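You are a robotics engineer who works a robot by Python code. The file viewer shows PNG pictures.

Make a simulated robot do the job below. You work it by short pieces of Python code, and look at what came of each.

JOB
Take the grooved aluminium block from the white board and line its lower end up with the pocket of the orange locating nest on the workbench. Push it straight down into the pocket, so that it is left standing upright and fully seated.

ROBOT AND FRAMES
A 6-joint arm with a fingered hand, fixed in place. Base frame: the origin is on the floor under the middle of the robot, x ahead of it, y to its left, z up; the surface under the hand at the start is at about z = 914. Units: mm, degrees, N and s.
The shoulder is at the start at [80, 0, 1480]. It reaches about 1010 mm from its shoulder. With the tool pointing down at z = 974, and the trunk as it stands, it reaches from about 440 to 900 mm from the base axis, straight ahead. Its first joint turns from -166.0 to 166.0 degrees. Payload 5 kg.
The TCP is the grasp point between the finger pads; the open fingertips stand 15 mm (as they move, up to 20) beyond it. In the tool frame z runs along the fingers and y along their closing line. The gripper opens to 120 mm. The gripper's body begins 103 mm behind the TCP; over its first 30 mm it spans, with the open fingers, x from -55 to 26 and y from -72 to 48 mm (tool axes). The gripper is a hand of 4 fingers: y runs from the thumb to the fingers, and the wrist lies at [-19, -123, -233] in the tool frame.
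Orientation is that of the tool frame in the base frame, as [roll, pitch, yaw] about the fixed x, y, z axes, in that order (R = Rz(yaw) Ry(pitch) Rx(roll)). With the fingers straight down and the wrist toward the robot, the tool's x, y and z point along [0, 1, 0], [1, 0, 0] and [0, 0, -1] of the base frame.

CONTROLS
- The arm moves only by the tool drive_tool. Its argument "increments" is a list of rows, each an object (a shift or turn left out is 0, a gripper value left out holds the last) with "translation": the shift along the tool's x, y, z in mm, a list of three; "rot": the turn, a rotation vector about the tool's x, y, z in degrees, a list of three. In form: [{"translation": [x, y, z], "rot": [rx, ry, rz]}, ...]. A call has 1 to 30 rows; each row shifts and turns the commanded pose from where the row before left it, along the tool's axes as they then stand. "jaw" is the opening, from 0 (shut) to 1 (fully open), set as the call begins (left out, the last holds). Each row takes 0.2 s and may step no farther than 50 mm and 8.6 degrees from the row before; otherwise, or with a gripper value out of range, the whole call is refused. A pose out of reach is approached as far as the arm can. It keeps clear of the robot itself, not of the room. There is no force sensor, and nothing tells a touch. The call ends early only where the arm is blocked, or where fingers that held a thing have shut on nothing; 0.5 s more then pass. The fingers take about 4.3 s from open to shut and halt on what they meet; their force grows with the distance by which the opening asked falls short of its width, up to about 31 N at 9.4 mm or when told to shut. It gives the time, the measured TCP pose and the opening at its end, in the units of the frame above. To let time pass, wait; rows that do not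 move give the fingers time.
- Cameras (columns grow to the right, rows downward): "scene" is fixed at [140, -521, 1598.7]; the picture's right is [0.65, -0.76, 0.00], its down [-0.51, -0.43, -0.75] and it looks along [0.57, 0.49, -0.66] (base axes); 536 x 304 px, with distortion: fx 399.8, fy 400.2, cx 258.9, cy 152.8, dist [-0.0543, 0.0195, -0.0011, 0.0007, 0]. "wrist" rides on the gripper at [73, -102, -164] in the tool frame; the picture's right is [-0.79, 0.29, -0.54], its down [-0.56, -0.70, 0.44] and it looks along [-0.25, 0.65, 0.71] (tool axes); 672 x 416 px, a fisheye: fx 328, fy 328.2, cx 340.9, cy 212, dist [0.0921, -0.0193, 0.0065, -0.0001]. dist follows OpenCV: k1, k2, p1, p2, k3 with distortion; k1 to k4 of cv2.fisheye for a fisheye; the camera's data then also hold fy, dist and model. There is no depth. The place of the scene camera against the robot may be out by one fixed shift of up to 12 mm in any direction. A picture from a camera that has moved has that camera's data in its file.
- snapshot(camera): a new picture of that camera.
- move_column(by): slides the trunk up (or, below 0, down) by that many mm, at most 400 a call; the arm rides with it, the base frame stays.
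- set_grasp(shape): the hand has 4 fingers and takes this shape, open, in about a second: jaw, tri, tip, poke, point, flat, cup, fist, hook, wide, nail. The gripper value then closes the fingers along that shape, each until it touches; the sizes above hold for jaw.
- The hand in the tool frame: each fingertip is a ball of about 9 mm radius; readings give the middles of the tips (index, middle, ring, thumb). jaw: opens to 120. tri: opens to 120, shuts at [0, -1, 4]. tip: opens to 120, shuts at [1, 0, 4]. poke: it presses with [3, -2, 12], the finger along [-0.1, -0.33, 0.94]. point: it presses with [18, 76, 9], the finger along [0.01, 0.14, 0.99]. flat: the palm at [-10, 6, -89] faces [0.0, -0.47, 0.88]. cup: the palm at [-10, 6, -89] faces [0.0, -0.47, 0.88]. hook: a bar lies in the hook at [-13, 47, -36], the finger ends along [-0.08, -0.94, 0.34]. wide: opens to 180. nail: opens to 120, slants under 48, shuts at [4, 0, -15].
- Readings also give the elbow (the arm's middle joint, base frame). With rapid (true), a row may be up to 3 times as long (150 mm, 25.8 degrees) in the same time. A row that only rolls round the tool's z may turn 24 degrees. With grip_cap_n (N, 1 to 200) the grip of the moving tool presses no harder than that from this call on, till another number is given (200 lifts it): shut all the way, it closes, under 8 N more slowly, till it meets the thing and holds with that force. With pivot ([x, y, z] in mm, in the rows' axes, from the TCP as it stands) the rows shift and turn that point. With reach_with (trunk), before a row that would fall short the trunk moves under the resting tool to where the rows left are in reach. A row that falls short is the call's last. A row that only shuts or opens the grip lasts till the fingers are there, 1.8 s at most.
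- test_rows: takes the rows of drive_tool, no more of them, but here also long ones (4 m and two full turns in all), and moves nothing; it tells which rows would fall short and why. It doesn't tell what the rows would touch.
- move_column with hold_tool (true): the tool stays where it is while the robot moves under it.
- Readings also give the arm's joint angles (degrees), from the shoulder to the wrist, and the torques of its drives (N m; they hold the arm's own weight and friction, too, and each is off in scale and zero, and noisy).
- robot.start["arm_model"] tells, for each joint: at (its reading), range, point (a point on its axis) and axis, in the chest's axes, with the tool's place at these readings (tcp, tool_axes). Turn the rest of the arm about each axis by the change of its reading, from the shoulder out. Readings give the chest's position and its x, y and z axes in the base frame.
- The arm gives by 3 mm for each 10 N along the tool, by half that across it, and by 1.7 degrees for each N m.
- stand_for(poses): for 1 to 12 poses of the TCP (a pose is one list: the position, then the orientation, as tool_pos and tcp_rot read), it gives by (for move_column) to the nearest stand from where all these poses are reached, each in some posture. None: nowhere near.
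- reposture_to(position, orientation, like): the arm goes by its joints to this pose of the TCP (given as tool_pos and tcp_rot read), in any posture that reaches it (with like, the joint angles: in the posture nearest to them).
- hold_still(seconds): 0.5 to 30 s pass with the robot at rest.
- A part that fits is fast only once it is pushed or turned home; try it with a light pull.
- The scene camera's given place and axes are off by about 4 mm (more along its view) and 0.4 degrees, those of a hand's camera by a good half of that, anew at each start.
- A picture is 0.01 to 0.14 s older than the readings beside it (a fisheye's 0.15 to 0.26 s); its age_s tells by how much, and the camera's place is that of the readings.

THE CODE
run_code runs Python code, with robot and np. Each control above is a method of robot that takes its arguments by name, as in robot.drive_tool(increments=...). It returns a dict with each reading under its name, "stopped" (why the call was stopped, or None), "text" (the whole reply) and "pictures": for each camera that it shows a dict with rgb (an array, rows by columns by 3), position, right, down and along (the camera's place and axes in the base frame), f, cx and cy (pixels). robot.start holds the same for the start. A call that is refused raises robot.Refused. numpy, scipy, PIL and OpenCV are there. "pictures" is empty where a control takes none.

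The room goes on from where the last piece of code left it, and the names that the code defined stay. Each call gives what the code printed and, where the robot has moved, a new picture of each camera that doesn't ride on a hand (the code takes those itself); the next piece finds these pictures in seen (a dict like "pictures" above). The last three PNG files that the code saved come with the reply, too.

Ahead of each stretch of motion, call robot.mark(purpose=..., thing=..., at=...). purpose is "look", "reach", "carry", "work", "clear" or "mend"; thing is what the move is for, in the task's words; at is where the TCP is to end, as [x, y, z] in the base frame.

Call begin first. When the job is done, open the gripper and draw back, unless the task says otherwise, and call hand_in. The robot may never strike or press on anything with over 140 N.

Request:
begin()

```text
The code runs in /workdir/runs/start0.
time_s: 0.0
tool_pos: [712.0, -70.0, 1217.2]
tcp_rot: [180.0, 0.0, 90.0]
opening: 119.6
shape: jaw
fingertips: [[8.4, 68.4, 3.6], [-14.0, 68.5, 4.5], [-36.4, 69.3, 0.9], [-0.5, -68.4, 2.0]]
joint angles: [10.0, 40.0, 0.0, 105.3, 6.4, -108.6, -6.0]
joint torques: [-2.49, 25.58, 1.04, 7.09, 0.32, 1.23, 0.28]
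elbow: [368.9, -50.2, 1192.3]
trunk travel left (down, up): [-759.0, 81.0]
chest position: [-0.5, -0.9, 1480.6]
chest axes: [[1.0, -0.0002, -0.0001], [0.0002, 1.0, 0.0], [0.0001, 0.0, 1.0]]
at 0 s; pictures: scene
```

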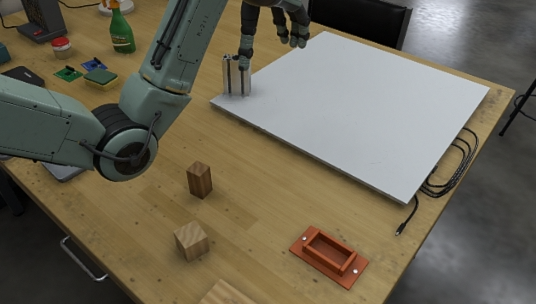

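```python
import pickle, os
from PIL import Image
print(os.getcwd())
for k,v in robot.start.items():
    if k!='pictures': print(k, v)
def up(rgb, box=None, s=3, name='a.png'):
    im=Image.fromarray(rgb)
    if box: im=im.crop(box)
    im=im.resize((im.width*s, im.height*s), Image.BICUBIC); im.save(name)
r=robot.snapshot(camera='scene'); S0=r['pictures']['scene']
r=robot.snapshot(camera='wrist'); W0=r['pictures']['wrist']
for P in (S0,W0):
    print({k:v for k,v in P.items() if k!='rgb'})
up(S0['rgb'],s=3,name='s.png'); up(W0['rgb'],s=2,name='w.png')
```

```text
/workdir/runs/start0
stopped None
text time_s: 0.0
tool_pos: [712.0, -70.0, 1217.2]
tcp_rot: [180.0, 0.0, 90.0]
opening: 119.6
shape: jaw
fingertips: [[8.4, 68.4, 3.6], [-14.0, 68.5, 4.5], [-36.4, 69.3, 0.9], [-0.5, -68.4, 2.0]]
joint angles: [10.0, 40.0, 0.0, 105.3, 6.4, -108.6, -6.0]
joint torques: [-2.49, 25.58, 1.04, 7.09, 0.32, 1.23, 0.28]
elbow: [368.9, -50.2, 1192.3]
trunk travel left (down, up): [-759.0, 81.0]
chest position: [-0.5, -0.9, 1480.6]
chest axes: [[1.0, -0.0002, -0.0001], [0.0002, 1.0, 0.0], [0.0001, 0.0, 1.0]]
time_s 0.0
tool_pos [712.0, -70.0, 1217.2]
tcp_rot [180.0, 0.0, 90.0]
opening 119.6
shape jaw
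fingertips [[8.4, 68.4, 3.6], [-14.0, 68.5, 4.5], [-36.4, 69.3, 0.9], [-0.5, -68.4, 2.0]]
joint angles [10.0, 40.0, 0.0, 105.3, 6.4, -108.6, -6.0]
joint torques [-2.49, 25.58, 1.04, 7.09, 0.32, 1.23, 0.28]
elbow [368.9, -50.2, 1192.3]
trunk travel left (down, up) [-759.0, 81.0]
chest position [-0.5, -0.9, 1480.6]
chest axes [[1.0, -0.0002, -0.0001], [0.0002, 1.0, 0.0], [0.0001, 0.0, 1.0]]
arm_model {'at': [10.05, 39.95, 0.0, 105.34, 6.36, -108.61, -6.02], 'range': [[-164.0, 164.0], [-66.0, 124.0], [0.0, 0.0], [2.0, 147.0], [-164.0, 164.0], [-115.0, 115.0], [-172.0, 172.0]], 'point': [[79.8, 0.0, 105.1], [79.8, 0.0, 0.1], [157.1, -13.6, -93.5], [366.5, -50.8, -287.1], [458.8, -67.1, -219.7], [588.4, -90.1, -29.7], [630.5, -90.1, -85.6]], 'axis': [[0.0001, 0.0, -1.0], [-0.1745, -0.9847, 0.0], [0.0, 0.0, 0.0], [-0.1745, -0.9847, 0.0], [0.5605, -0.0993, 0.8221], [-0.0837, -0.9945, -0.063], [0.6019, -0.0001, -0.7985]], 'slides': [False, False, False, False, False, False, False], 'tcp': [711.3, -70.6, -262.7], 'tool_axes': [[0.0001, 1.0, 0.0], [1.0, -0.0001, 0.0002], [0.0002, 0.0, -1.0]]}
{'position': array([ 140. , -521. , 1598.7]), 'right': array([ 0.649 , -0.7608,  0.    ]), 'down': array([-0.5051, -0.4308, -0.7478]), 'along': array([ 0.569 ,  0.4853, -0.6639]), 'f': 399.8, 'cx': 258.9, 'cy': 152.8, 'fy': 400.2, 'dist': array([-0.0543,  0.0195, -0.0011,  0.0007,  0.    ]), 'model': 'radial', 'age_s': 0.034}
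{'position': array([ 609.6,    1.5, 1380.7]), 'right': array([ 0.2868, -0.7893,  0.543 ]), 'down': array([-0.701 , -0.5592, -0.4426]), 'along': array([ 0.6529, -0.2538, -0.7136]), 'f': 328.0, 'cx': 340.9, 'cy': 212.0, 'fy': 328.2, 'dist': array([ 0.0921, -0.0193,  0.0065, -0.0001]), 'model': 'fisheye', 'age_s': 0.17}
at 0 s; pictures: s.png, w.png
```

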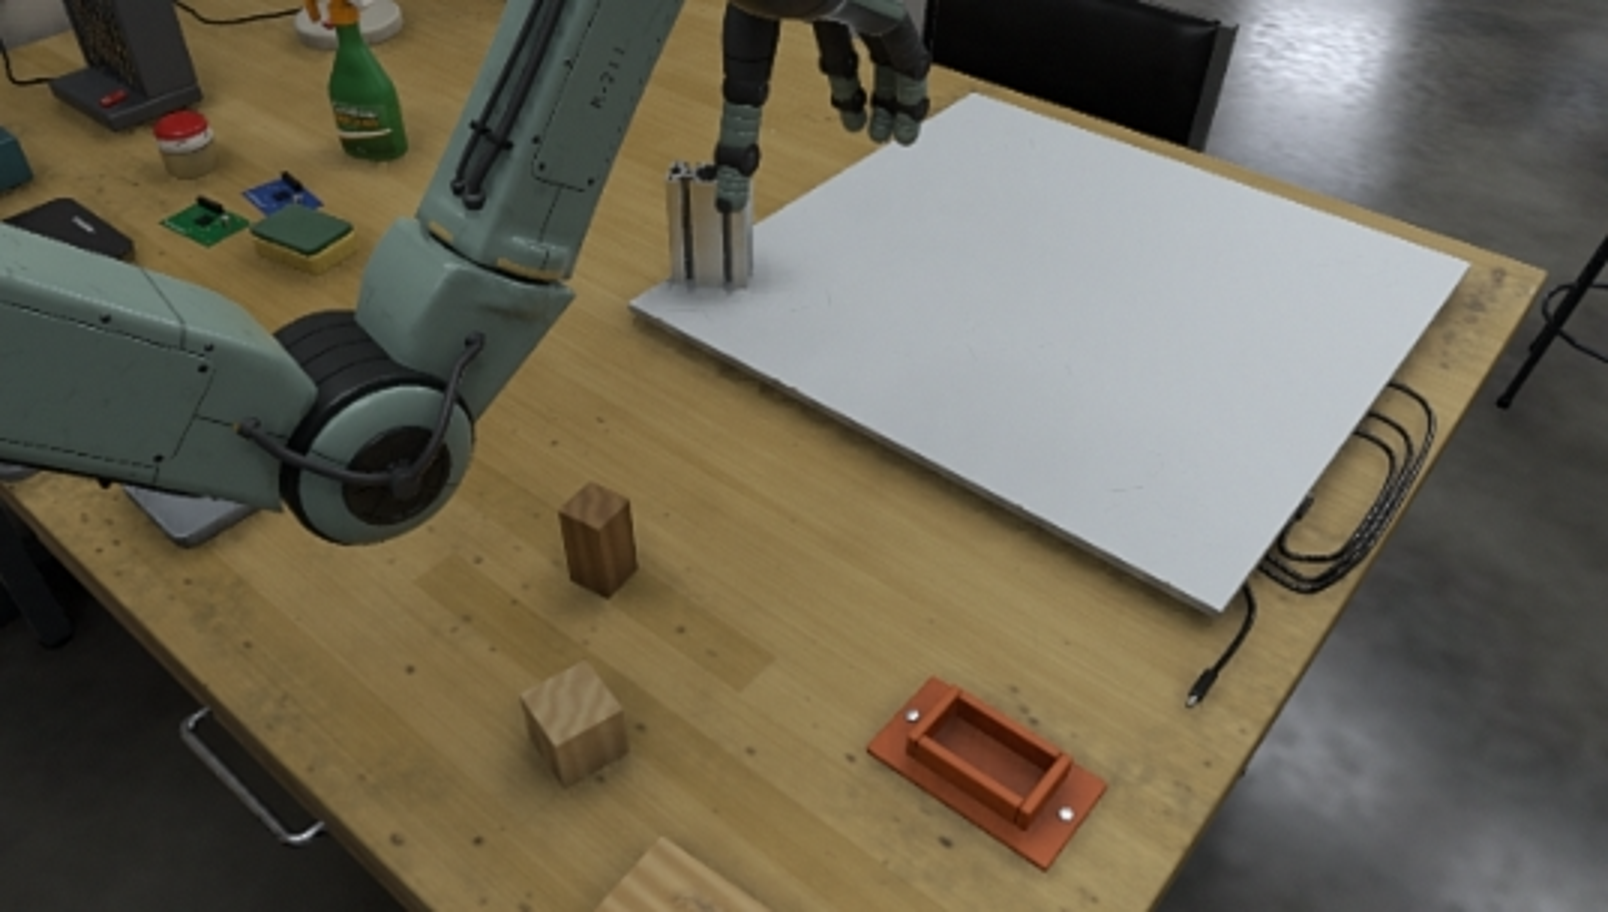

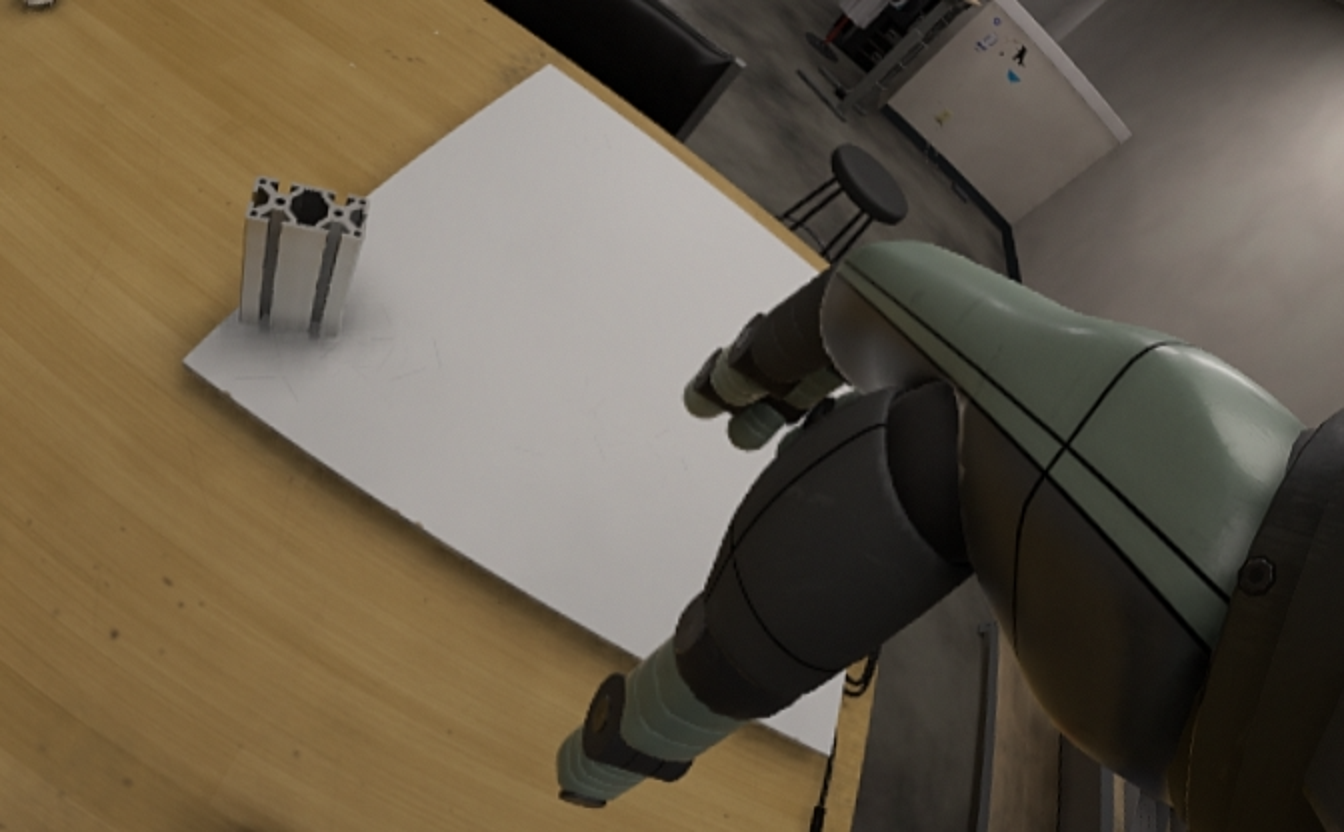

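```python
import cv2
from scipy.spatial.transform import Rotation as Rot
from PIL import ImageDraw
def snap(cam,n=8):
    Ps=[robot.snapshot(camera=cam)['pictures'][cam] for _ in range(n)]
    P=dict(Ps[-1]); st=np.array([p['rgb'] for p in Ps]).astype(float)
    P['avg']=st.mean(0); P['sd']=st.std(0).mean()
    P['rgb']=np.clip(P['avg']+.5,0,255).astype(np.uint8)
    return P
def Rcam(P):
    R=np.array([P['right'],P['down'],P['along']]).T
    u,s,vt=np.linalg.svd(R); return u@vt
def K(P): return np.array([[P['f'],0,P['cx']],[0,P['fy'],P['cy']],[0,0,1.]])
def proj(P,X):
    X=np.atleast_2d(np.array(X,float)); Xc=(X-P['position'])@Rcam(P)
    if P['model']=='fisheye':
        r=np.hypot(Xc[:,0],Xc[:,1]); th=np.arctan2(r,Xc[:,2]); k=P['dist']
        td=th*(1+k[0]*th**2+k[1]*th**4+k[2]*th**6+k[3]*th**8)
        return np.c_[P['f']*td*Xc[:,0]/r+P['cx'],P['fy']*td*Xc[:,1]/r+P['cy']]
    x=Xc[:,0]/Xc[:,2]; y=Xc[:,1]/Xc[:,2]; k1,k2,p1,p2,k3=P['dist']; r2=x*x+y*y
    q=1+k1*r2+k2*r2**2+k3*r2**3
    return np.c_[P['f']*(x*q+2*p1*x*y+p2*(r2+2*x*x))+P['cx'],P['fy']*(y*q+p1*(r2+2*y*y)+2*p2*x*y)+P['cy']]
def ray(P,uv):
    uv=np.array(uv,float).reshape(-1,1,2)
    if P['model']=='fisheye': n=cv2.fisheye.undistortPoints(uv,K(P),np.array(P['dist'],float))
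    else: n=cv2.undistortPoints(uv,K(P),np.array(P['dist'],float))
    n=n.reshape(-1,2); d=np.c_[n,np.ones(len(n))]@Rcam(P).T
    return d/np.linalg.norm(d,axis=1)[:,None]
def onz(P,uv,z):
    d=ray(P,uv); t=(z-P['position'][2])/d[:,2]; return P['position']+d*t[:,None]
def tri(obs):
    A=np.zeros((3,3));b=np.zeros(3)
    for P,uv in obs:
        d=ray(P,uv)[0]; M=np.eye(3)-np.outer(d,d); A+=M; b+=M@P['position']
    X=np.linalg.solve(A,b)
    return X,[np.round(proj(P,X)[0]-uv,2) for P,uv in obs]
def zoom(P,box,s,name,polys=(),pts=(),grid=10,gamma=1.0):
    x0,y0,x1,y1=box
    a=P.get('avg',P['rgb']).astype(np.float32)
    M=np.array([[s,0,(-x0+.5)*s-.5],[0,s,(-y0+.5)*s-.5]],float)
    b=cv2.warpAffine(a,M,((x1-x0)*s,(y1-y0)*s),flags=cv2.INTER_CUBIC)
    b=255*(np.clip(b,0,255)/255)**gamma
    im=Image.fromarray(b.astype(np.uint8)); d=ImageDraw.Draw(im)
    f=lambda p:((p[0]-x0+.5)*s-.5,(p[1]-y0+.5)*s-.5)
    if grid:
        for x in range((x0//grid+1)*grid,x1,grid):
            u=f((x,0))[0]; d.line([u,0,u,8],fill='yellow'); d.text((u+2,8),str(x),fill='yellow')
        for y in range((y0//grid+1)*grid,y1,grid):
            v=f((0,y))[1]; d.line([0,v,8,v],fill='yellow'); d.text((10,v-5),str(y),fill='yellow')
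    for pl in polys: d.line([f(p) for p in pl],fill=(0,255,255),width=1)
    for p in pts:
        u,v=f(p); d.ellipse([u-3,v-3,u+3,v+3],outline=(0,255,0))
    im.save(name)
    return lambda u,v:np.array([(u+.5)/s-.5+x0,(v+.5)/s-.5+y0])
S0=snap('scene',10); W0=snap('wrist',10); print(S0['sd'],W0['sd'])
zn=zoom(S0,(280,215,380,295),14,'n.png')
zb=zoom(S0,(200,45,270,110),14,'b.png')
zw=zoom(W0,(85,75,205,195),9,'w.png')
```

```text
0.706085414835503 2.7171772378245787
at 0 s; pictures: n.png, b.png, w.png
```

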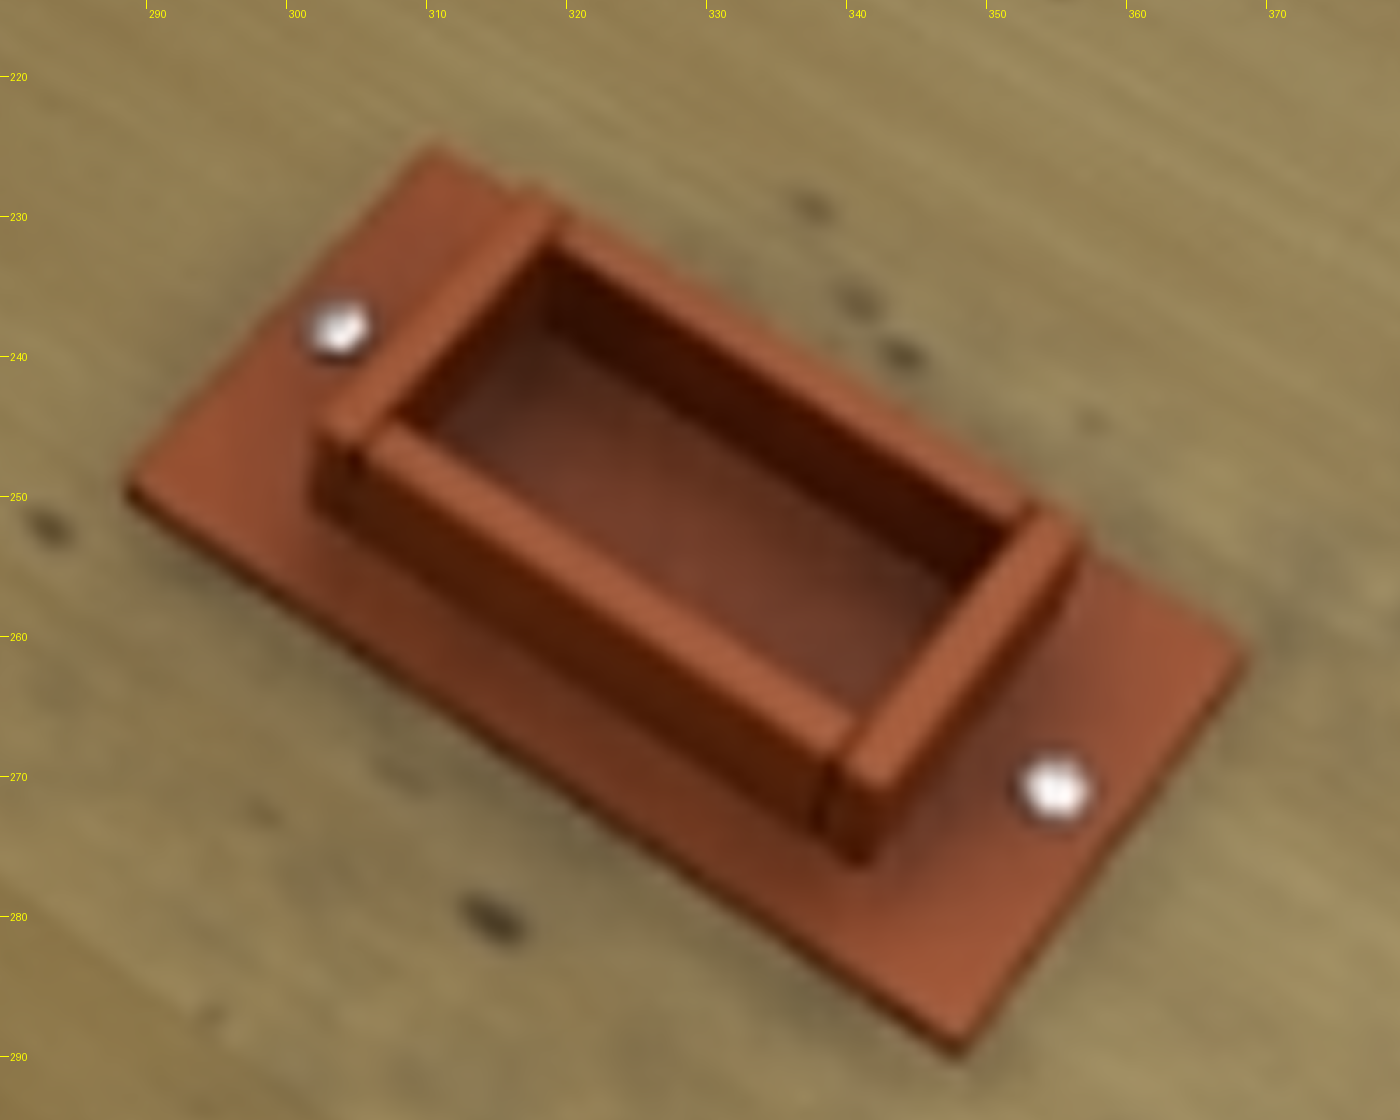

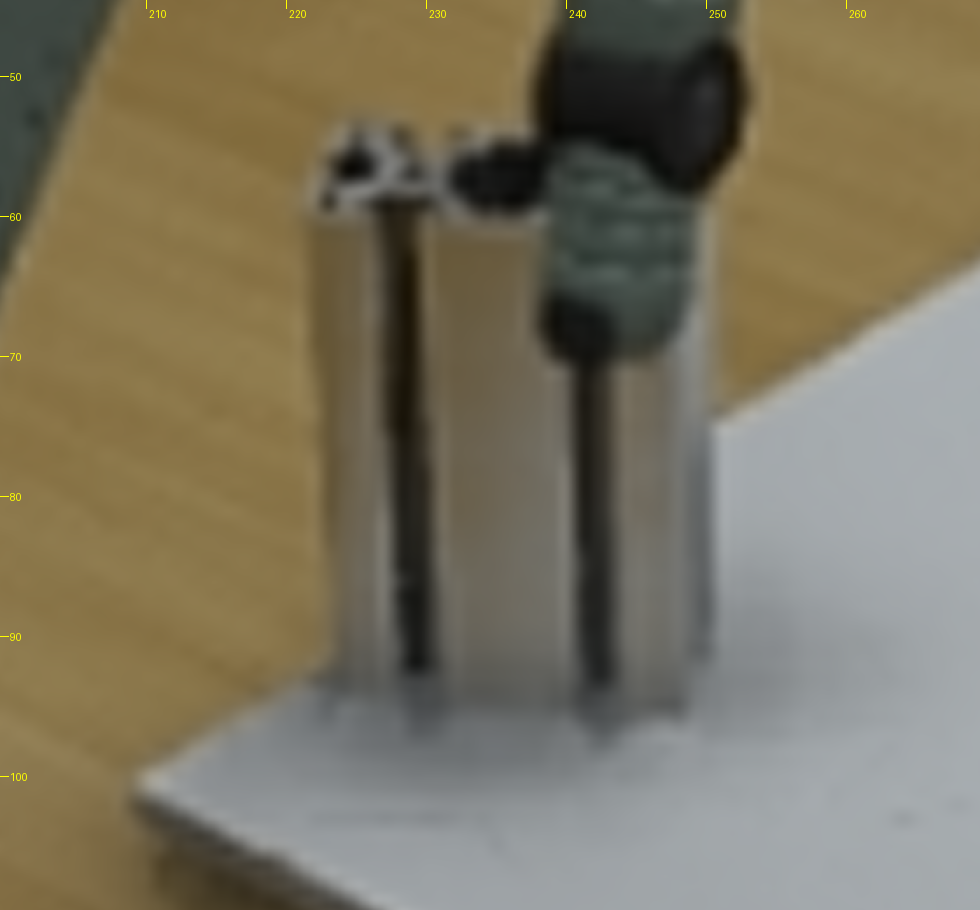

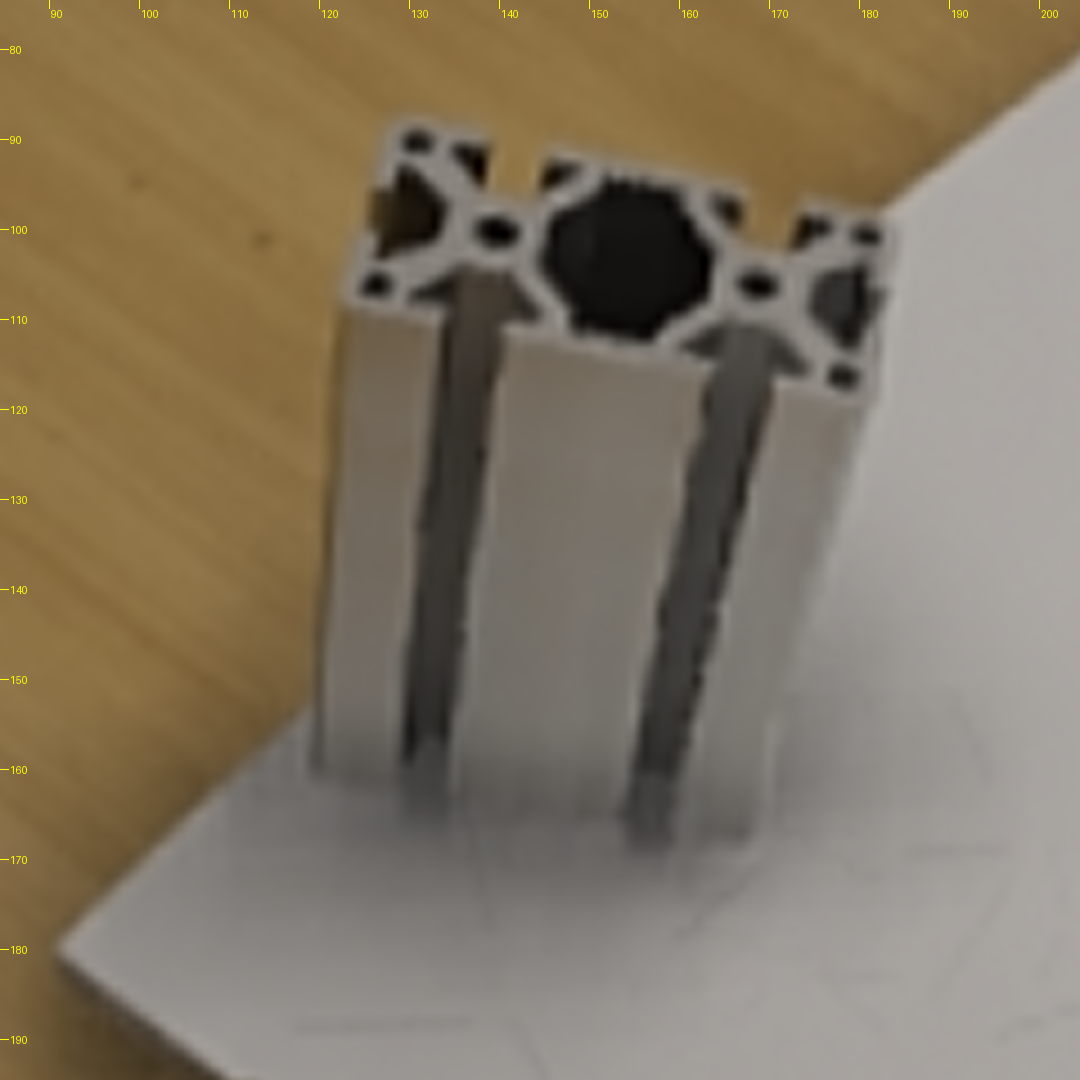

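```python
np.set_printoptions(precision=2,suppress=True,linewidth=160)
print('board corner',tri([(S0,zb(133,783)),(W0,zw(55,948))]))
print('far corner',tri([(S0,((973+.5)/3-.5,(93+.5)/3-.5)),(W0,((550+.5)/2-.5,(65+.5)/2-.5))]))
print('right corner',tri([(S0,((1221+.5)/3-.5,(610+.5)/3-.5)),(W0,((830+.5)/2-.5,(755+.5)/2-.5))]))
print('blk top FL',tri([(S0,zb(306,217)),(W0,zw(340,303))]))
print('blk top hole FL',tri([(S0,zb(328,202)),(W0,zw(376,284))]))
print('blk center',tri([(S0,zb(503,177)),(W0,zw(626,258))]))
print('blk bot FR',tri([(S0,zb(688,715)),(W0,zw(757,840))]))
print('blk bot FL',tri([(S0,zb(333,695)),(W0,zw(312,778))]))
for z in (1020,1030,1040,1050):
    p=onz(W0,[zw(376,284),zw(843,376),zw(866,234),zw(417,141),zw(497,231),zw(757,285)],z)
    print(z,p.mean(0),np.linalg.norm(p[0]-p[1]),np.linalg.norm(p[1]-p[2]),np.linalg.norm(p[4]-p[5]),np.degrees(np.arctan2(*(p[0]-p[1])[[1,0]])),np.degrees(np.arctan2(*(p[3]-p[2])[[1,0]])))
for z in (900,910,918):
    p=onz(S0,[zn(125,482),zn(960,1045),zn(1252,650),zn(435,143)],z); print(z,p, [np.linalg.norm(p[i]-p[i-1]) for i in range(4)])
    p=onz(S0,[zn(390,420),zn(865,722),zn(1020,522),zn(550,240)],z+18); print(p,p.mean(0), [np.linalg.norm(p[i]-p[i-1]) for i in range(4)])
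```

```text
board corner (array([779.83, 200.64, 952.41]), [array([ 3.15, -0.37]), array([-6.61,  1.09])])
far corner (array([1322.97,  181.62,  979.2 ]), [array([-0.03,  0.05]), array([ 0.06, -0.06])])
right corner (array([ 787.94, -394.39,  944.12]), [array([ 1.  , -0.81]), array([-1.28,  0.93])])
blk top FL (array([ 821.7 ,  184.21, 1071.  ]), [array([ 2.79, -0.89]), array([-6.82,  1.76])])
blk top hole FL (array([ 824.96,  181.27, 1074.1 ]), [array([ 2.78, -0.96]), array([-6.81,  1.87])])
blk center (array([ 848.67,  158.68, 1078.22]), [array([ 2.3 , -1.18]), array([-5.68,  2.19])])
blk bot FR (array([861.38, 124.47, 962.62]), [array([ 2.23, -1.01]), array([-4.57,  1.8 ])])
blk bot FL (array([825.39, 188.04, 957.6 ]), [array([ 3.  , -0.75]), array([-6.22,  1.54])])
1020 [ 903.97  186.16 1020.  ] 72.10722621678816 31.248397765135852 40.97222316189713 121.47492755498236 121.74390153518742
1030 [ 895.81  181.04 1030.  ] 70.10813483290161 30.38207123990335 39.83631456300899 121.47492755498236 121.74390153518742
1040 [ 887.65  175.92 1040.  ] 68.10904344901505 29.515744714670863 38.70040596412075 121.47492755498236 121.74390153518739
1050 [ 879.49  170.8  1050.  ] 66.1099520651285 28.649418189438364 37.564497365232604 121.47492755498236 121.74390153518739
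900 [[ 549.82 -252.12  900.  ]
 [ 550.5  -395.21  900.  ]
 [ 632.2  -394.75  900.  ]
 [ 631.61 -250.75  900.  ]] [np.float64(81.80248407937323), np.float64(143.0912804228738), np.float64(81.70327451201068), np.float64(144.00062089809776)]
[[ 572.89 -282.02  918.  ]
 [ 574.23 -362.24  918.  ]
 [ 617.02 -361.68  918.  ]
 [ 615.07 -281.48  918.  ]] [ 594.8  -321.85  918.  ] [np.float64(42.1818937147172), np.float64(80.23411043642943), np.float64(42.795111240675105), np.float64(80.22545288724577)]
910 [[ 543.96 -255.97  910.  ]
 [ 544.62 -397.01  910.  ]
 [ 625.15 -396.55  910.  ]
 [ 624.58 -254.61  910.  ]] [np.float64(80.63170285596725), np.float64(141.04331591131134), np.float64(80.53391320512611), np.float64(141.93964163807053)]
[[ 566.53 -285.53  928.  ]
 [ 567.85 -364.57  928.  ]
 [ 610.01 -364.02  928.  ]
 [ 608.09 -285.    928.  ]] [ 588.12 -324.78  928.  ] [np.float64(41.562209658382294), np.float64(79.05541041532716), np.float64(42.166418553137426), np.float64(79.04688005211655)]
918 [[ 539.27 -259.05  918.  ]
 [ 539.92 -398.45  918.  ]
 [ 619.52 -398.    918.  ]
 [ 618.95 -257.71  918.  ]] [np.float64(79.6950778772425), np.float64(139.40494430206135), np.float64(79.59842415961877), np.float64(140.29085823004883)]
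[[ 561.45 -288.33  936.  ]
 [ 562.74 -366.44  936.  ]
 [ 604.4  -365.89  936.  ]
 [ 602.51 -287.81  936.  ]] [ 582.78 -327.12  936.  ] [np.float64(41.06646241331443), np.float64(78.11245039844542), np.float64(41.66346440310747), np.float64(78.10402178401317)]
at 0 s; pictures: none, as the robot has not moved
```

```python
def Rof(r): return Rot.from_euler('xyz',r['tcp_rot'],degrees=True).as_matrix()
def tips(r): return np.array(r['tool_pos'])+np.array(r['fingertips'])@Rof(r).T
def ball(P,c,rad=9):
    d=c-P['position']; d/=np.linalg.norm(d); a=np.cross(d,[0,0,1.]); a/=np.linalg.norm(a); b=np.cross(d,a)
    t=np.linspace(0,2*np.pi,40); return proj(P,c+rad*(np.outer(np.cos(t),a)+np.outer(np.sin(t),b)))
st=robot.start
T=tips(st)
print(proj(W0,onz(W0,[(100,100)],900)))
z1=zoom(S0,(225,0,325,80),13,'a.png',polys=[ball(S0,c) for c in T],gamma=.7)
z2=zoom(W0,(260,150,420,416),5,'b.png',polys=[ball(W0,c) for c in T],gamma=.7)
for z in (914,925,930,935,945):
    print(z,onz(W0,[zw(55,948),(274.75,32.25),(414.75,377.25),zw(312,778),zw(757,840)],z).round(0).tolist())
    print('   ',onz(S0,[zb(133,783),(324,30.7),(406.7,203),zb(333,695),zb(688,715),(489.7,87.7)],z).round(0).tolist())
```

```text
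[[100. 100.]]
914 [[803.0, 212.0, 914.0], [1438.0, 211.0, 914.0], [803.0, -424.0, 914.0], [856.0, 202.0, 914.0], [898.0, 135.0, 914.0]]
    [[810.0, 249.0, 914.0], [1448.0, 256.0, 914.0], [814.0, -388.0, 914.0], [863.0, 240.0, 914.0], [908.0, 175.0, 914.0], [1448.0, -382.0, 914.0]]
925 [[798.0, 207.0, 925.0], [1419.0, 206.0, 925.0], [798.0, -414.0, 925.0], [850.0, 197.0, 925.0], [892.0, 132.0, 925.0]]
    [[799.0, 237.0, 925.0], [1427.0, 243.0, 925.0], [803.0, -390.0, 925.0], [851.0, 228.0, 925.0], [896.0, 164.0, 925.0], [1427.0, -384.0, 925.0]]
930 [[796.0, 205.0, 930.0], [1410.0, 204.0, 930.0], [796.0, -410.0, 930.0], [848.0, 195.0, 930.0], [888.0, 131.0, 930.0]]
    [[795.0, 231.0, 930.0], [1417.0, 237.0, 930.0], [798.0, -391.0, 930.0], [846.0, 223.0, 930.0], [890.0, 159.0, 930.0], [1418.0, -385.0, 930.0]]
935 [[794.0, 203.0, 935.0], [1401.0, 201.0, 935.0], [794.0, -405.0, 935.0], [845.0, 193.0, 935.0], [885.0, 129.0, 935.0]]
    [[790.0, 226.0, 935.0], [1408.0, 232.0, 935.0], [793.0, -392.0, 935.0], [841.0, 217.0, 935.0], [884.0, 154.0, 935.0], [1408.0, -386.0, 935.0]]
945 [[790.0, 198.0, 945.0], [1383.0, 197.0, 945.0], [790.0, -396.0, 945.0], [840.0, 189.0, 945.0], [879.0, 126.0, 945.0]]
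    [[780.0, 215.0, 945.0], [1388.0, 220.0, 945.0], [784.0, -394.0, 945.0], [830.0, 206.0, 945.0], [873.0, 144.0, 945.0], [1389.0, -388.0, 945.0]]
at 0 s; pictures: a.png, b.png
```

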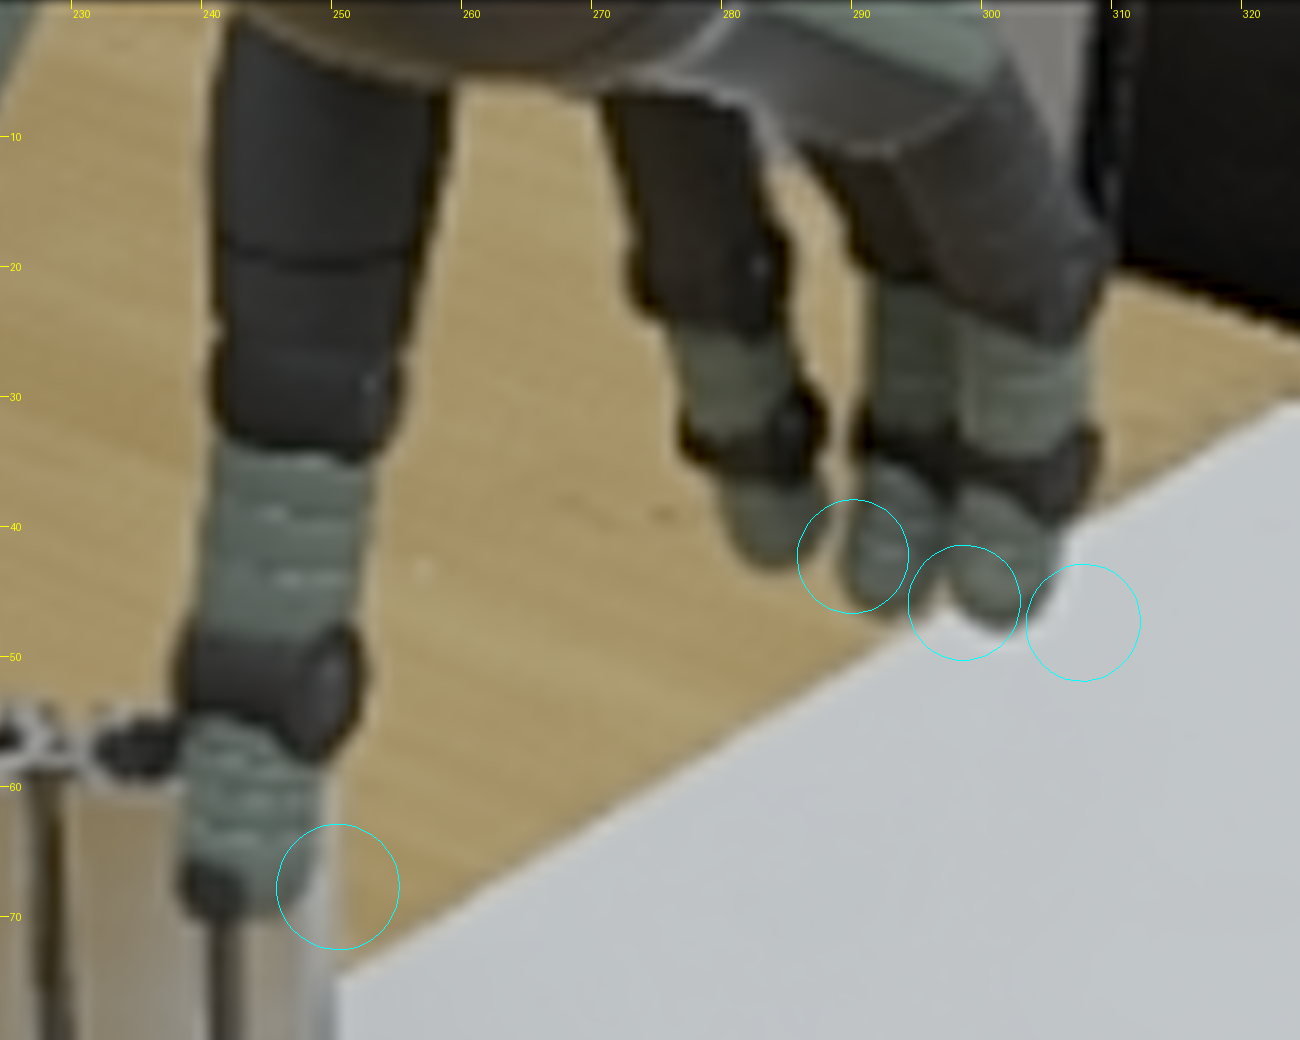

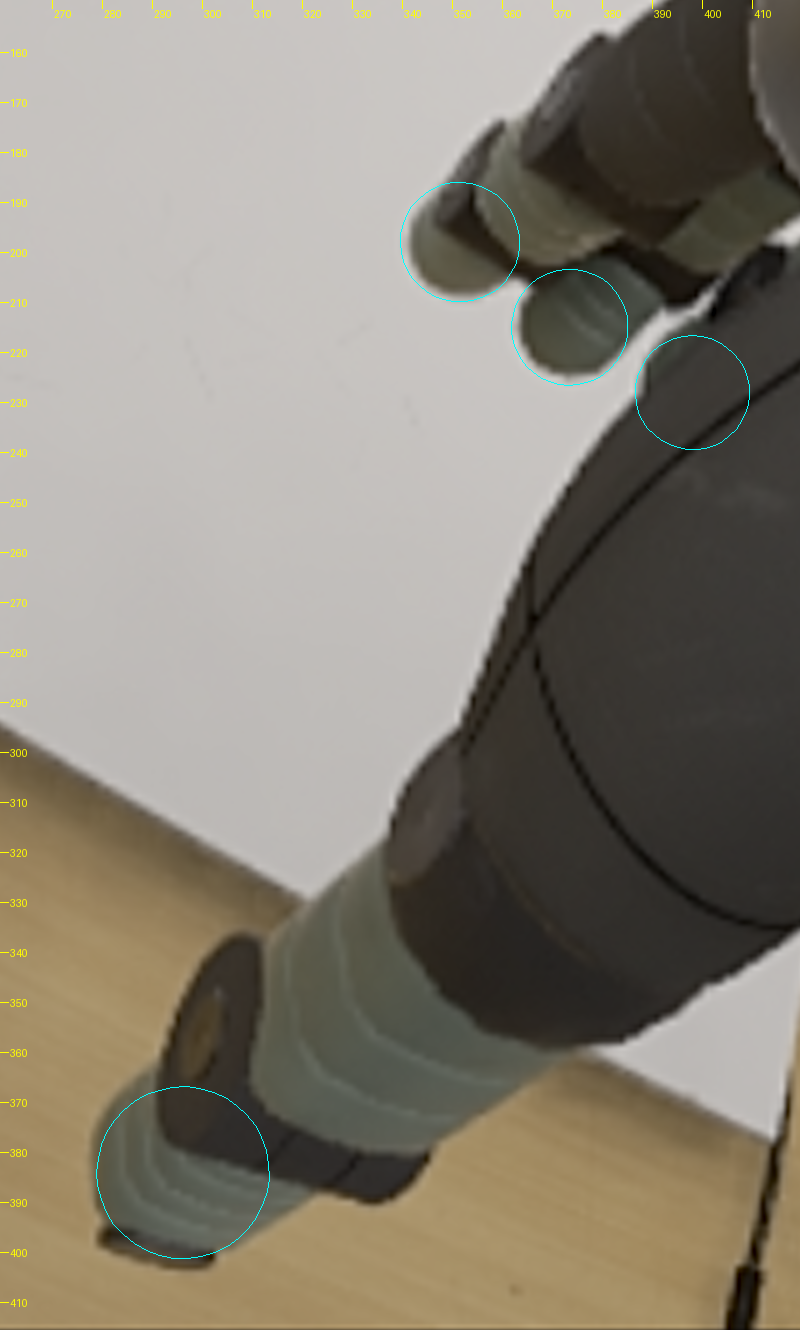

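```python
from scipy.optimize import least_squares
from scipy.ndimage import map_coordinates
za=zoom(S0,(390,185,425,215),20,'a.png',grid=5)
zc=zoom(S0,(305,20,345,45),20,'b.png',grid=5)
zd=zoom(W0,(255,20,295,50),20,'c1.png',grid=5)
ze=zoom(W0,(395,360,435,390),20,'c2.png',grid=5)
def cat(names,out):
    ims=[Image.open(n) for n in names]; W=sum(i.width for i in ims); H=max(i.height for i in ims)
    o=Image.new('RGB',(W,H)); x=0
    for i in ims: o.paste(i,(x,0)); x+=i.width
    for n in names: os.remove(n)
    o.save(out)
cat(['a.png','b.png'],'s.png'); cat(['c1.png','c2.png'],'w.png')
```

```text
at 0 s; pictures: s.png, w.png
```

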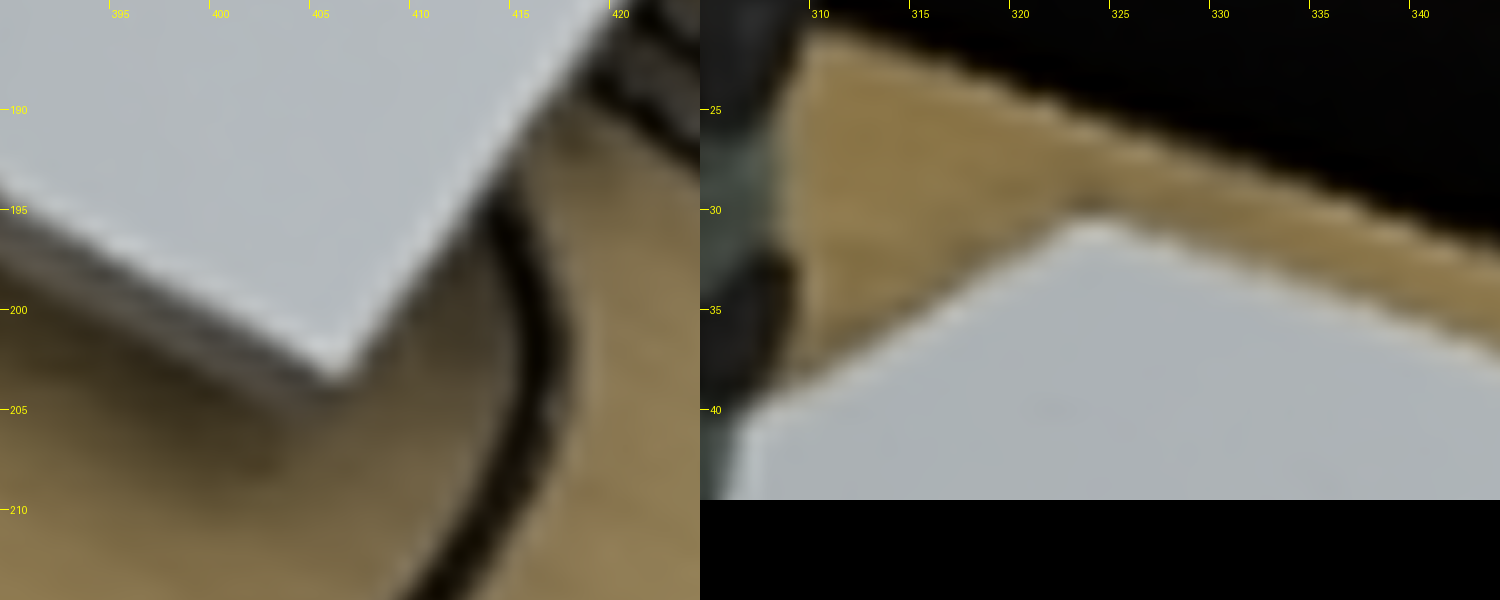

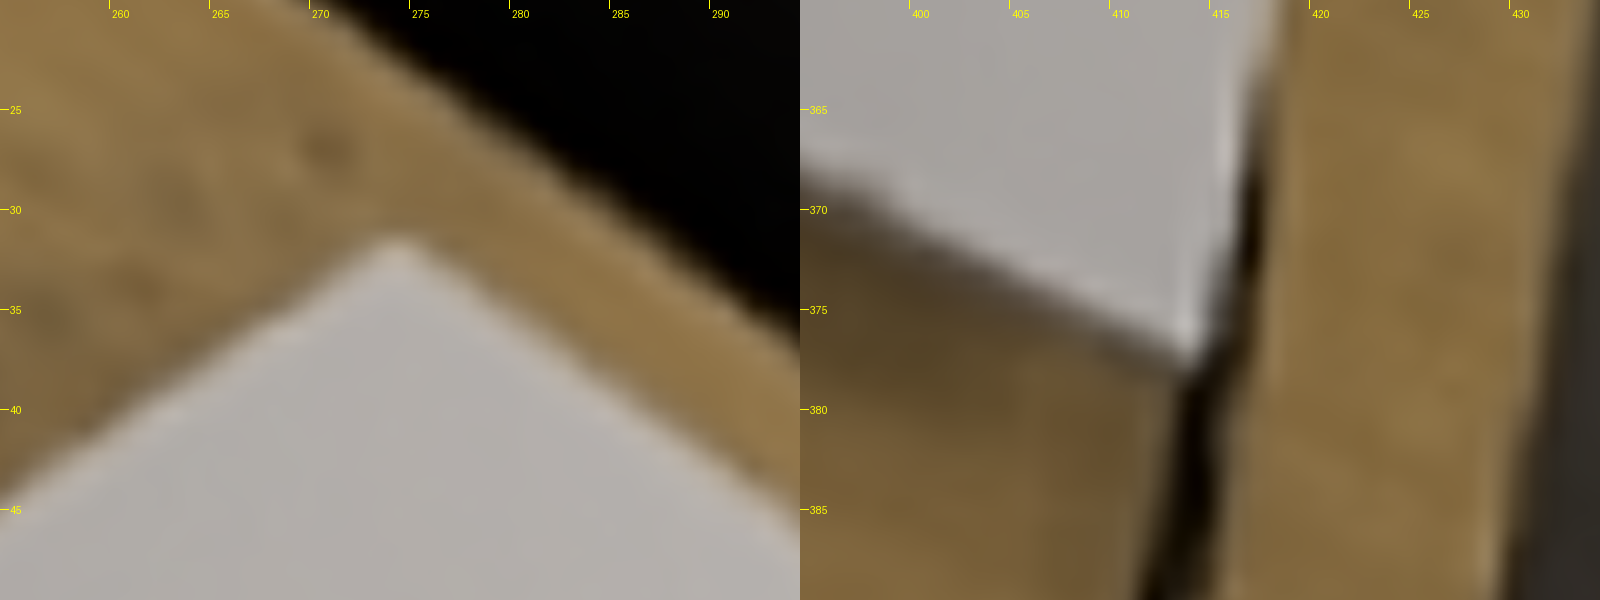

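```python
def adj(P,d):
    Q=dict(P); R=Rcam(P); Q['position']=P['position']+R@d[:3]
    R2=R@Rot.from_rotvec(d[3:6],degrees=True).as_matrix()
    Q['right'],Q['down'],Q['along']=R2.T; return Q
def Rz(a):
    a=np.radians(a); return np.array([[np.cos(a),-np.sin(a),0],[np.sin(a),np.cos(a),0],[0,0,1]])
tipS=np.array([z1(774,521),z1(889,569),z1(1000,579),z1(243,862)])
tipW=np.array([z2(463,241),z2(572,322),z2(180,1168)])
def boardpts(b):
    x,y,z,a,L,M=b; return np.array([x,y,z])+np.array([[0,0,0],[L,0,0],[0,-M,0],[L,-M,0]])@Rz(a).T
bS=np.array([zb(130,783),(324,30.0),(406.4,204.2),(490,87.7)]); bW=np.array([zw(53,948),(274.4,31.2),(414.3,378.0)])
# block frame: u along the long side (to the left as seen), v away from the cameras
def blk(k,pts):
    x,y,a,s,zt=k[:5]; u=Rz(a)[:,0]; v=-Rz(a)[:,1]
    p=np.array(pts,float); return np.array([x,y,zt])+s*(np.outer(p[:,0],u)+np.outer(p[:,1],v))+np.outer(p[:,2],[0,0,1])
hW=np.array([zw(376,284),zw(843,376),zw(866,234),zw(417,141),zw(497,231),zw(757,285)])
def res(p):
    S=adj(S0,p[:6]); W=adj(W0,p[6:12]); b=p[12:18]; k=p[18:23]; e=p[23]
    r=[p[:3]/8,p[3:6]/.35,p[6:9]/1.8,p[9:12]/.2]
    r+=[(proj(S,T)-tipS).ravel()/.6,(proj(W,T[[0,1,3]])-tipW).ravel()/1.]
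    B=boardpts(b); r+=[(proj(S,B)-bS).ravel()/.3,(proj(W,B[:3])-bW).ravel()/.3]
    H=blk(k,[[20+e,-e,0],[-20-e,-e,0],[-20-e,e,0],[20+e,e,0],[20,0,0],[-20,0,0]])
    r+=[(proj(W,H)-hW).ravel()/.2]
    r+=[(proj(S,blk(k,[[20+e,-e,0],[0,0,0]]))-[zb(328,202),zb(503,177)]).ravel()/.4]
    h=k[4]-b[2]; F=blk(k,[[40,-20,-h],[-40,-20,-h]])
    r+=[(proj(W,F)-[zw(312,778),zw(757,840)]).ravel()/.8,(proj(S,F)-[zb(333,695),zb(688,715)]).ravel()/.8]
    return np.concatenate(r)
p0=np.r_[np.zeros(12),796,205,935,0,600,600,895,181,121.5,1,1035,15]
f=least_squares(res,p0); p=f.x; sd=np.sqrt(np.diag(np.linalg.inv(f.jac.T@f.jac)))
print(p,sd,f.cost,f.fun,sep='\n')
dS=p[:6]; dW=p[6:12]; S=adj(S0,dS)
for z in (918,):
    q=onz(S,[zn(125,482),zn(960,1045),zn(1252,650),zn(435,143)],z); print(z,q,q.mean(0), [np.linalg.norm(q[i]-q[i-1]) for i in range(4)])
    q=onz(S,[zn(390,420),zn(865,722),zn(1020,522),zn(550,240)],z+22); print(q,q.mean(0), [np.linalg.norm(q[i]-q[i-1]) for i in range(4)])
```

```text
[   7.35   -4.84   10.61   -0.5     0.42    0.18    0.24   -0.01   -0.44   -0.1    -0.13   -0.16  790.59  202.08  937.07    0.08  604.    605.03  877.3
  170.7   121.58    0.94 1050.08   15.14]
[2.38 1.83 4.31 0.11 0.15 0.13 0.62 0.66 0.93 0.13 0.13 0.13 1.45 2.06 2.52 0.16 4.39 3.66 1.98 1.74 0.3  0.01 1.98 0.22]
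8.693313384942904
[ 0.92 -0.6   1.33 -1.44  1.2   0.51  0.14 -0.01 -0.25 -0.49 -0.64 -0.81 -0.46 -0.22 -0.77 -0.35  0.38  0.97  0.09 -0.5  -0.19 -0.25 -0.1   0.59  0.5  -0.3
 -0.22  0.12 -0.34  0.16 -0.03 -0.36  0.22  0.21 -0.6   0.11  0.8   0.6   0.26 -0.56  0.21  0.48  0.27  0.32 -0.48  0.34 -0.   -0.26 -0.21 -0.16  0.16 -0.71
  0.3  -0.27  0.88  0.1  -0.63 -0.44 -0.52  0.34  0.08 -0.18 -0.08  0.73]
918 [[ 546.75 -268.38  918.  ]
 [ 546.97 -406.1   918.  ]
 [ 625.56 -406.31  918.  ]
 [ 625.3  -267.8   918.  ]] [ 586.15 -337.15  918.  ] [np.float64(78.55129344387947), np.float64(137.7187492266768), np.float64(78.58412454598454), np.float64(138.51159757311964)]
[[ 565.99 -298.75  940.  ]
 [ 567.06 -375.41  940.  ]
 [ 607.91 -375.23  940.  ]
 [ 606.22 -298.61  940.  ]] [ 586.8 -337.   940. ] [np.float64(40.22884739219384), np.float64(76.66455873876681), np.float64(40.84941506833454), np.float64(76.63640587640646)]
at 0 s; pictures: none, as the robot has not moved
```

```python
from scipy.spatial.transform import Slerp
from scipy.interpolate import CubicSpline
def Rdown(yaw): return Rot.from_euler('xyz',[180,0,yaw],degrees=True).as_matrix()
cmd=dict(p=np.array(st['tool_pos'],float),R=Rof(st))
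def rows_for(poses,p=None,R=None):
    p=cmd['p'].copy() if p is None else p; R=cmd['R'].copy() if R is None else R; out=[]
    for q,Q in poses:
        out.append(dict(translation=(R.T@(q-p)).tolist(),rot=Rot.from_matrix(R.T@Q).as_rotvec(degrees=True).tolist())); p,R=q,Q
    return out
def ease(n):
    t=np.arange(1,n+1)/n; return t*t*(3-2*t)
def bez(ctrl,R1,n,p0=None,R0=None,rs=(0,1)):
    p0=cmd['p'] if p0 is None else p0; R0=cmd['R'] if R0 is None else R0
    C=np.array([p0]+list(ctrl),float); sl=Slerp([0,1],Rot.from_matrix([R0,R1])); out=[]
    for s in ease(n):
        c=C.copy()
        while len(c)>1: c=c[:-1]*(1-s)+c[1:]*s
        a=np.clip((s-rs[0])/(rs[1]-rs[0]),0,1)
        out.append((c[0],sl(a).as_matrix()))
    return out
log=[]
def go(poses,**kw):
    r=robot.drive_tool(increments=rows_for(poses),**kw)
    cmd['p'],cmd['R']=np.array(poses[-1][0],float),poses[-1][1]; log.append(r)
    print(r['text']); print('stopped',r['stopped'],'| cmd',cmd['p'],Rot.from_matrix(cmd['R']).as_euler('xyz',degrees=True))
    return r
print(robot.stand_for(poses=[[875,174,1100,180,0,121.6],[875,174,1026,180,0,121.6],[587,-333,1060,180,0,90],[587,-333,1000,180,0,90]])['text'])
pl=bez([[850,140,1190],[875,174,1100]],Rdown(121.6),12)
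print(robot.test_rows(increments=rows_for(pl+[(np.array([875,174,1026.]),Rdown(121.6)),(np.array([875,174,1100.]),Rdown(121.6)),(np.array([587,-333,1100.]),Rdown(90)),(np.array([587,-333,995.]),Rdown(90))]))['text'])
for nm,uv in dict(dark=(202.5,198.5),cube=(188.5,261.5),cubeR=(209,251),big=(220,279)).items(): print(nm,onz(S,[uv],914))
print(proj(S,[np.r_[onz(S,[(202.5,198.5)],914)[0][:2],z] for z in (970,980,990,1000)]))
```

```text
by: None
every row is in reach
fingertips at the last pose, as now bent (base frame): [[654.0, -326.0, 991.0], [655.0, -348.0, 990.0], [655.0, -370.0, 995.0], [517.0, -334.0, 993.0]]
dark [[531.59 -37.38 914.  ]]
cube [[ 398.99 -134.72  914.  ]]
cubeR [[ 442.33 -148.08  914.  ]]
big [[ 411.54 -208.47  914.  ]]
[[200.09 181.3 ]
 [199.64 178.06]
 [199.18 174.78]
 [198.71 171.44]]
at 0 s; pictures: scene
```

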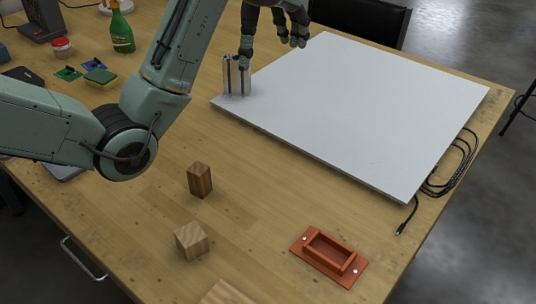

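```python
am=st['arm_model']
def fk(q,chest=np.array([-0.5,-0.9,1480.6])):
    R=np.eye(3); t=np.zeros(3); pts=[]
    for i in range(7):
        a=np.array(am['axis'][i]); c=np.array(am['point'][i]); pts.append(R@c+t+chest)
        if np.linalg.norm(a)==0: continue
        Ri=Rot.from_rotvec(a/np.linalg.norm(a)*np.radians(q[i]-am['at'][i])).as_matrix()
        t=t+R@(c-Ri@c); R=R@Ri
    return R@np.array(am['tcp'])+t+chest, R@np.array(am['tool_axes']).T, np.array(pts)
def ik(p,R,q0,**kw):
    def e(q):
        a,B,_=fk(q,**kw); return np.r_[a-p,5*Rot.from_matrix(R.T@B).as_rotvec(degrees=True),q[2]]
    f=least_squares(e,q0); return f.x,f.cost
q=np.array(am['at'])
for P_ in [[875,174,1100,180,0,121.6],[875,174,1026,180,0,121.6],[730,-80,1100,180,0,105],[587,-333,1100,180,0,90],[587,-333,1060,180,0,90],[587,-333,1000,180,0,90]]:
    q,c=ik(np.array(P_[:3],float),Rdown(P_[5]),q); pts=fk(q)[2]
    print(P_,robot.stand_for(poses=[P_])['text'],q,round(c,3),'elbow',pts[3],'wrist',pts[5],proj(S,pts[[3,5]]).round().tolist())
```

```text
[875, 174, 1100, 180, 0, 121.6] by: -100.0 [ -7.62  58.37   0.    43.62  15.27 -68.18 -25.36] 0.0 elbow [ 443.07   47.79 1300.25] wrist [ 780.59   93.   1333.02] [[104.0, 43.0], [227.0, -35.0]]
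[875, 174, 1026, 180, 0, 121.6] by: -200.0 [ -7.62  58.77  -0.    30.37  17.19 -55.83 -29.42] 0.0 elbow [ 444.29   47.95 1302.78] wrist [ 780.59   93.   1259.02] [[104.0, 42.0], [229.0, -0.0]]
[730, -80, 1100, 180, 0, 105] by: 0.0 [ 13.59  33.36   0.    93.14  16.76 -92.89 -22.66] 0.0 elbow [ 328.39  -61.09 1161.97] wrist [ 616.38 -130.65 1333.02] [[103.0, 175.0], [259.0, 18.0]]
[587, -333, 1100, 180, 0, 90] by: 0.0 [ 42.42  29.61  -0.   100.04  24.32 -99.66 -31.8 ] 0.0 elbow [ 252.71 -159.34 1145.9 ] wrist [ 464.14 -352.52 1333.02] [[100.0, 247.0], [325.0, 119.0]]
[587, -333, 1060, 180, 0, 90] by: 0.0 [ 42.43  26.77   0.    97.29  24.03 -94.56 -34.1 ] 0.0 elbow [ 240.26 -147.96 1134.69] wrist [ 464.14 -352.53 1293.02] [[90.0, 253.0], [321.0, 147.0]]
[587, -333, 1000, 180, 0, 90] by: 0.0 [ 42.43  23.43   0.    91.89  23.99 -86.58 -37.66] 0.0 elbow [ 225.11 -134.12 1122.57] wrist [ 464.14 -352.53 1233.02] [[77.0, 260.0], [316.0, 183.0]]
at 0 s; pictures: scene
```

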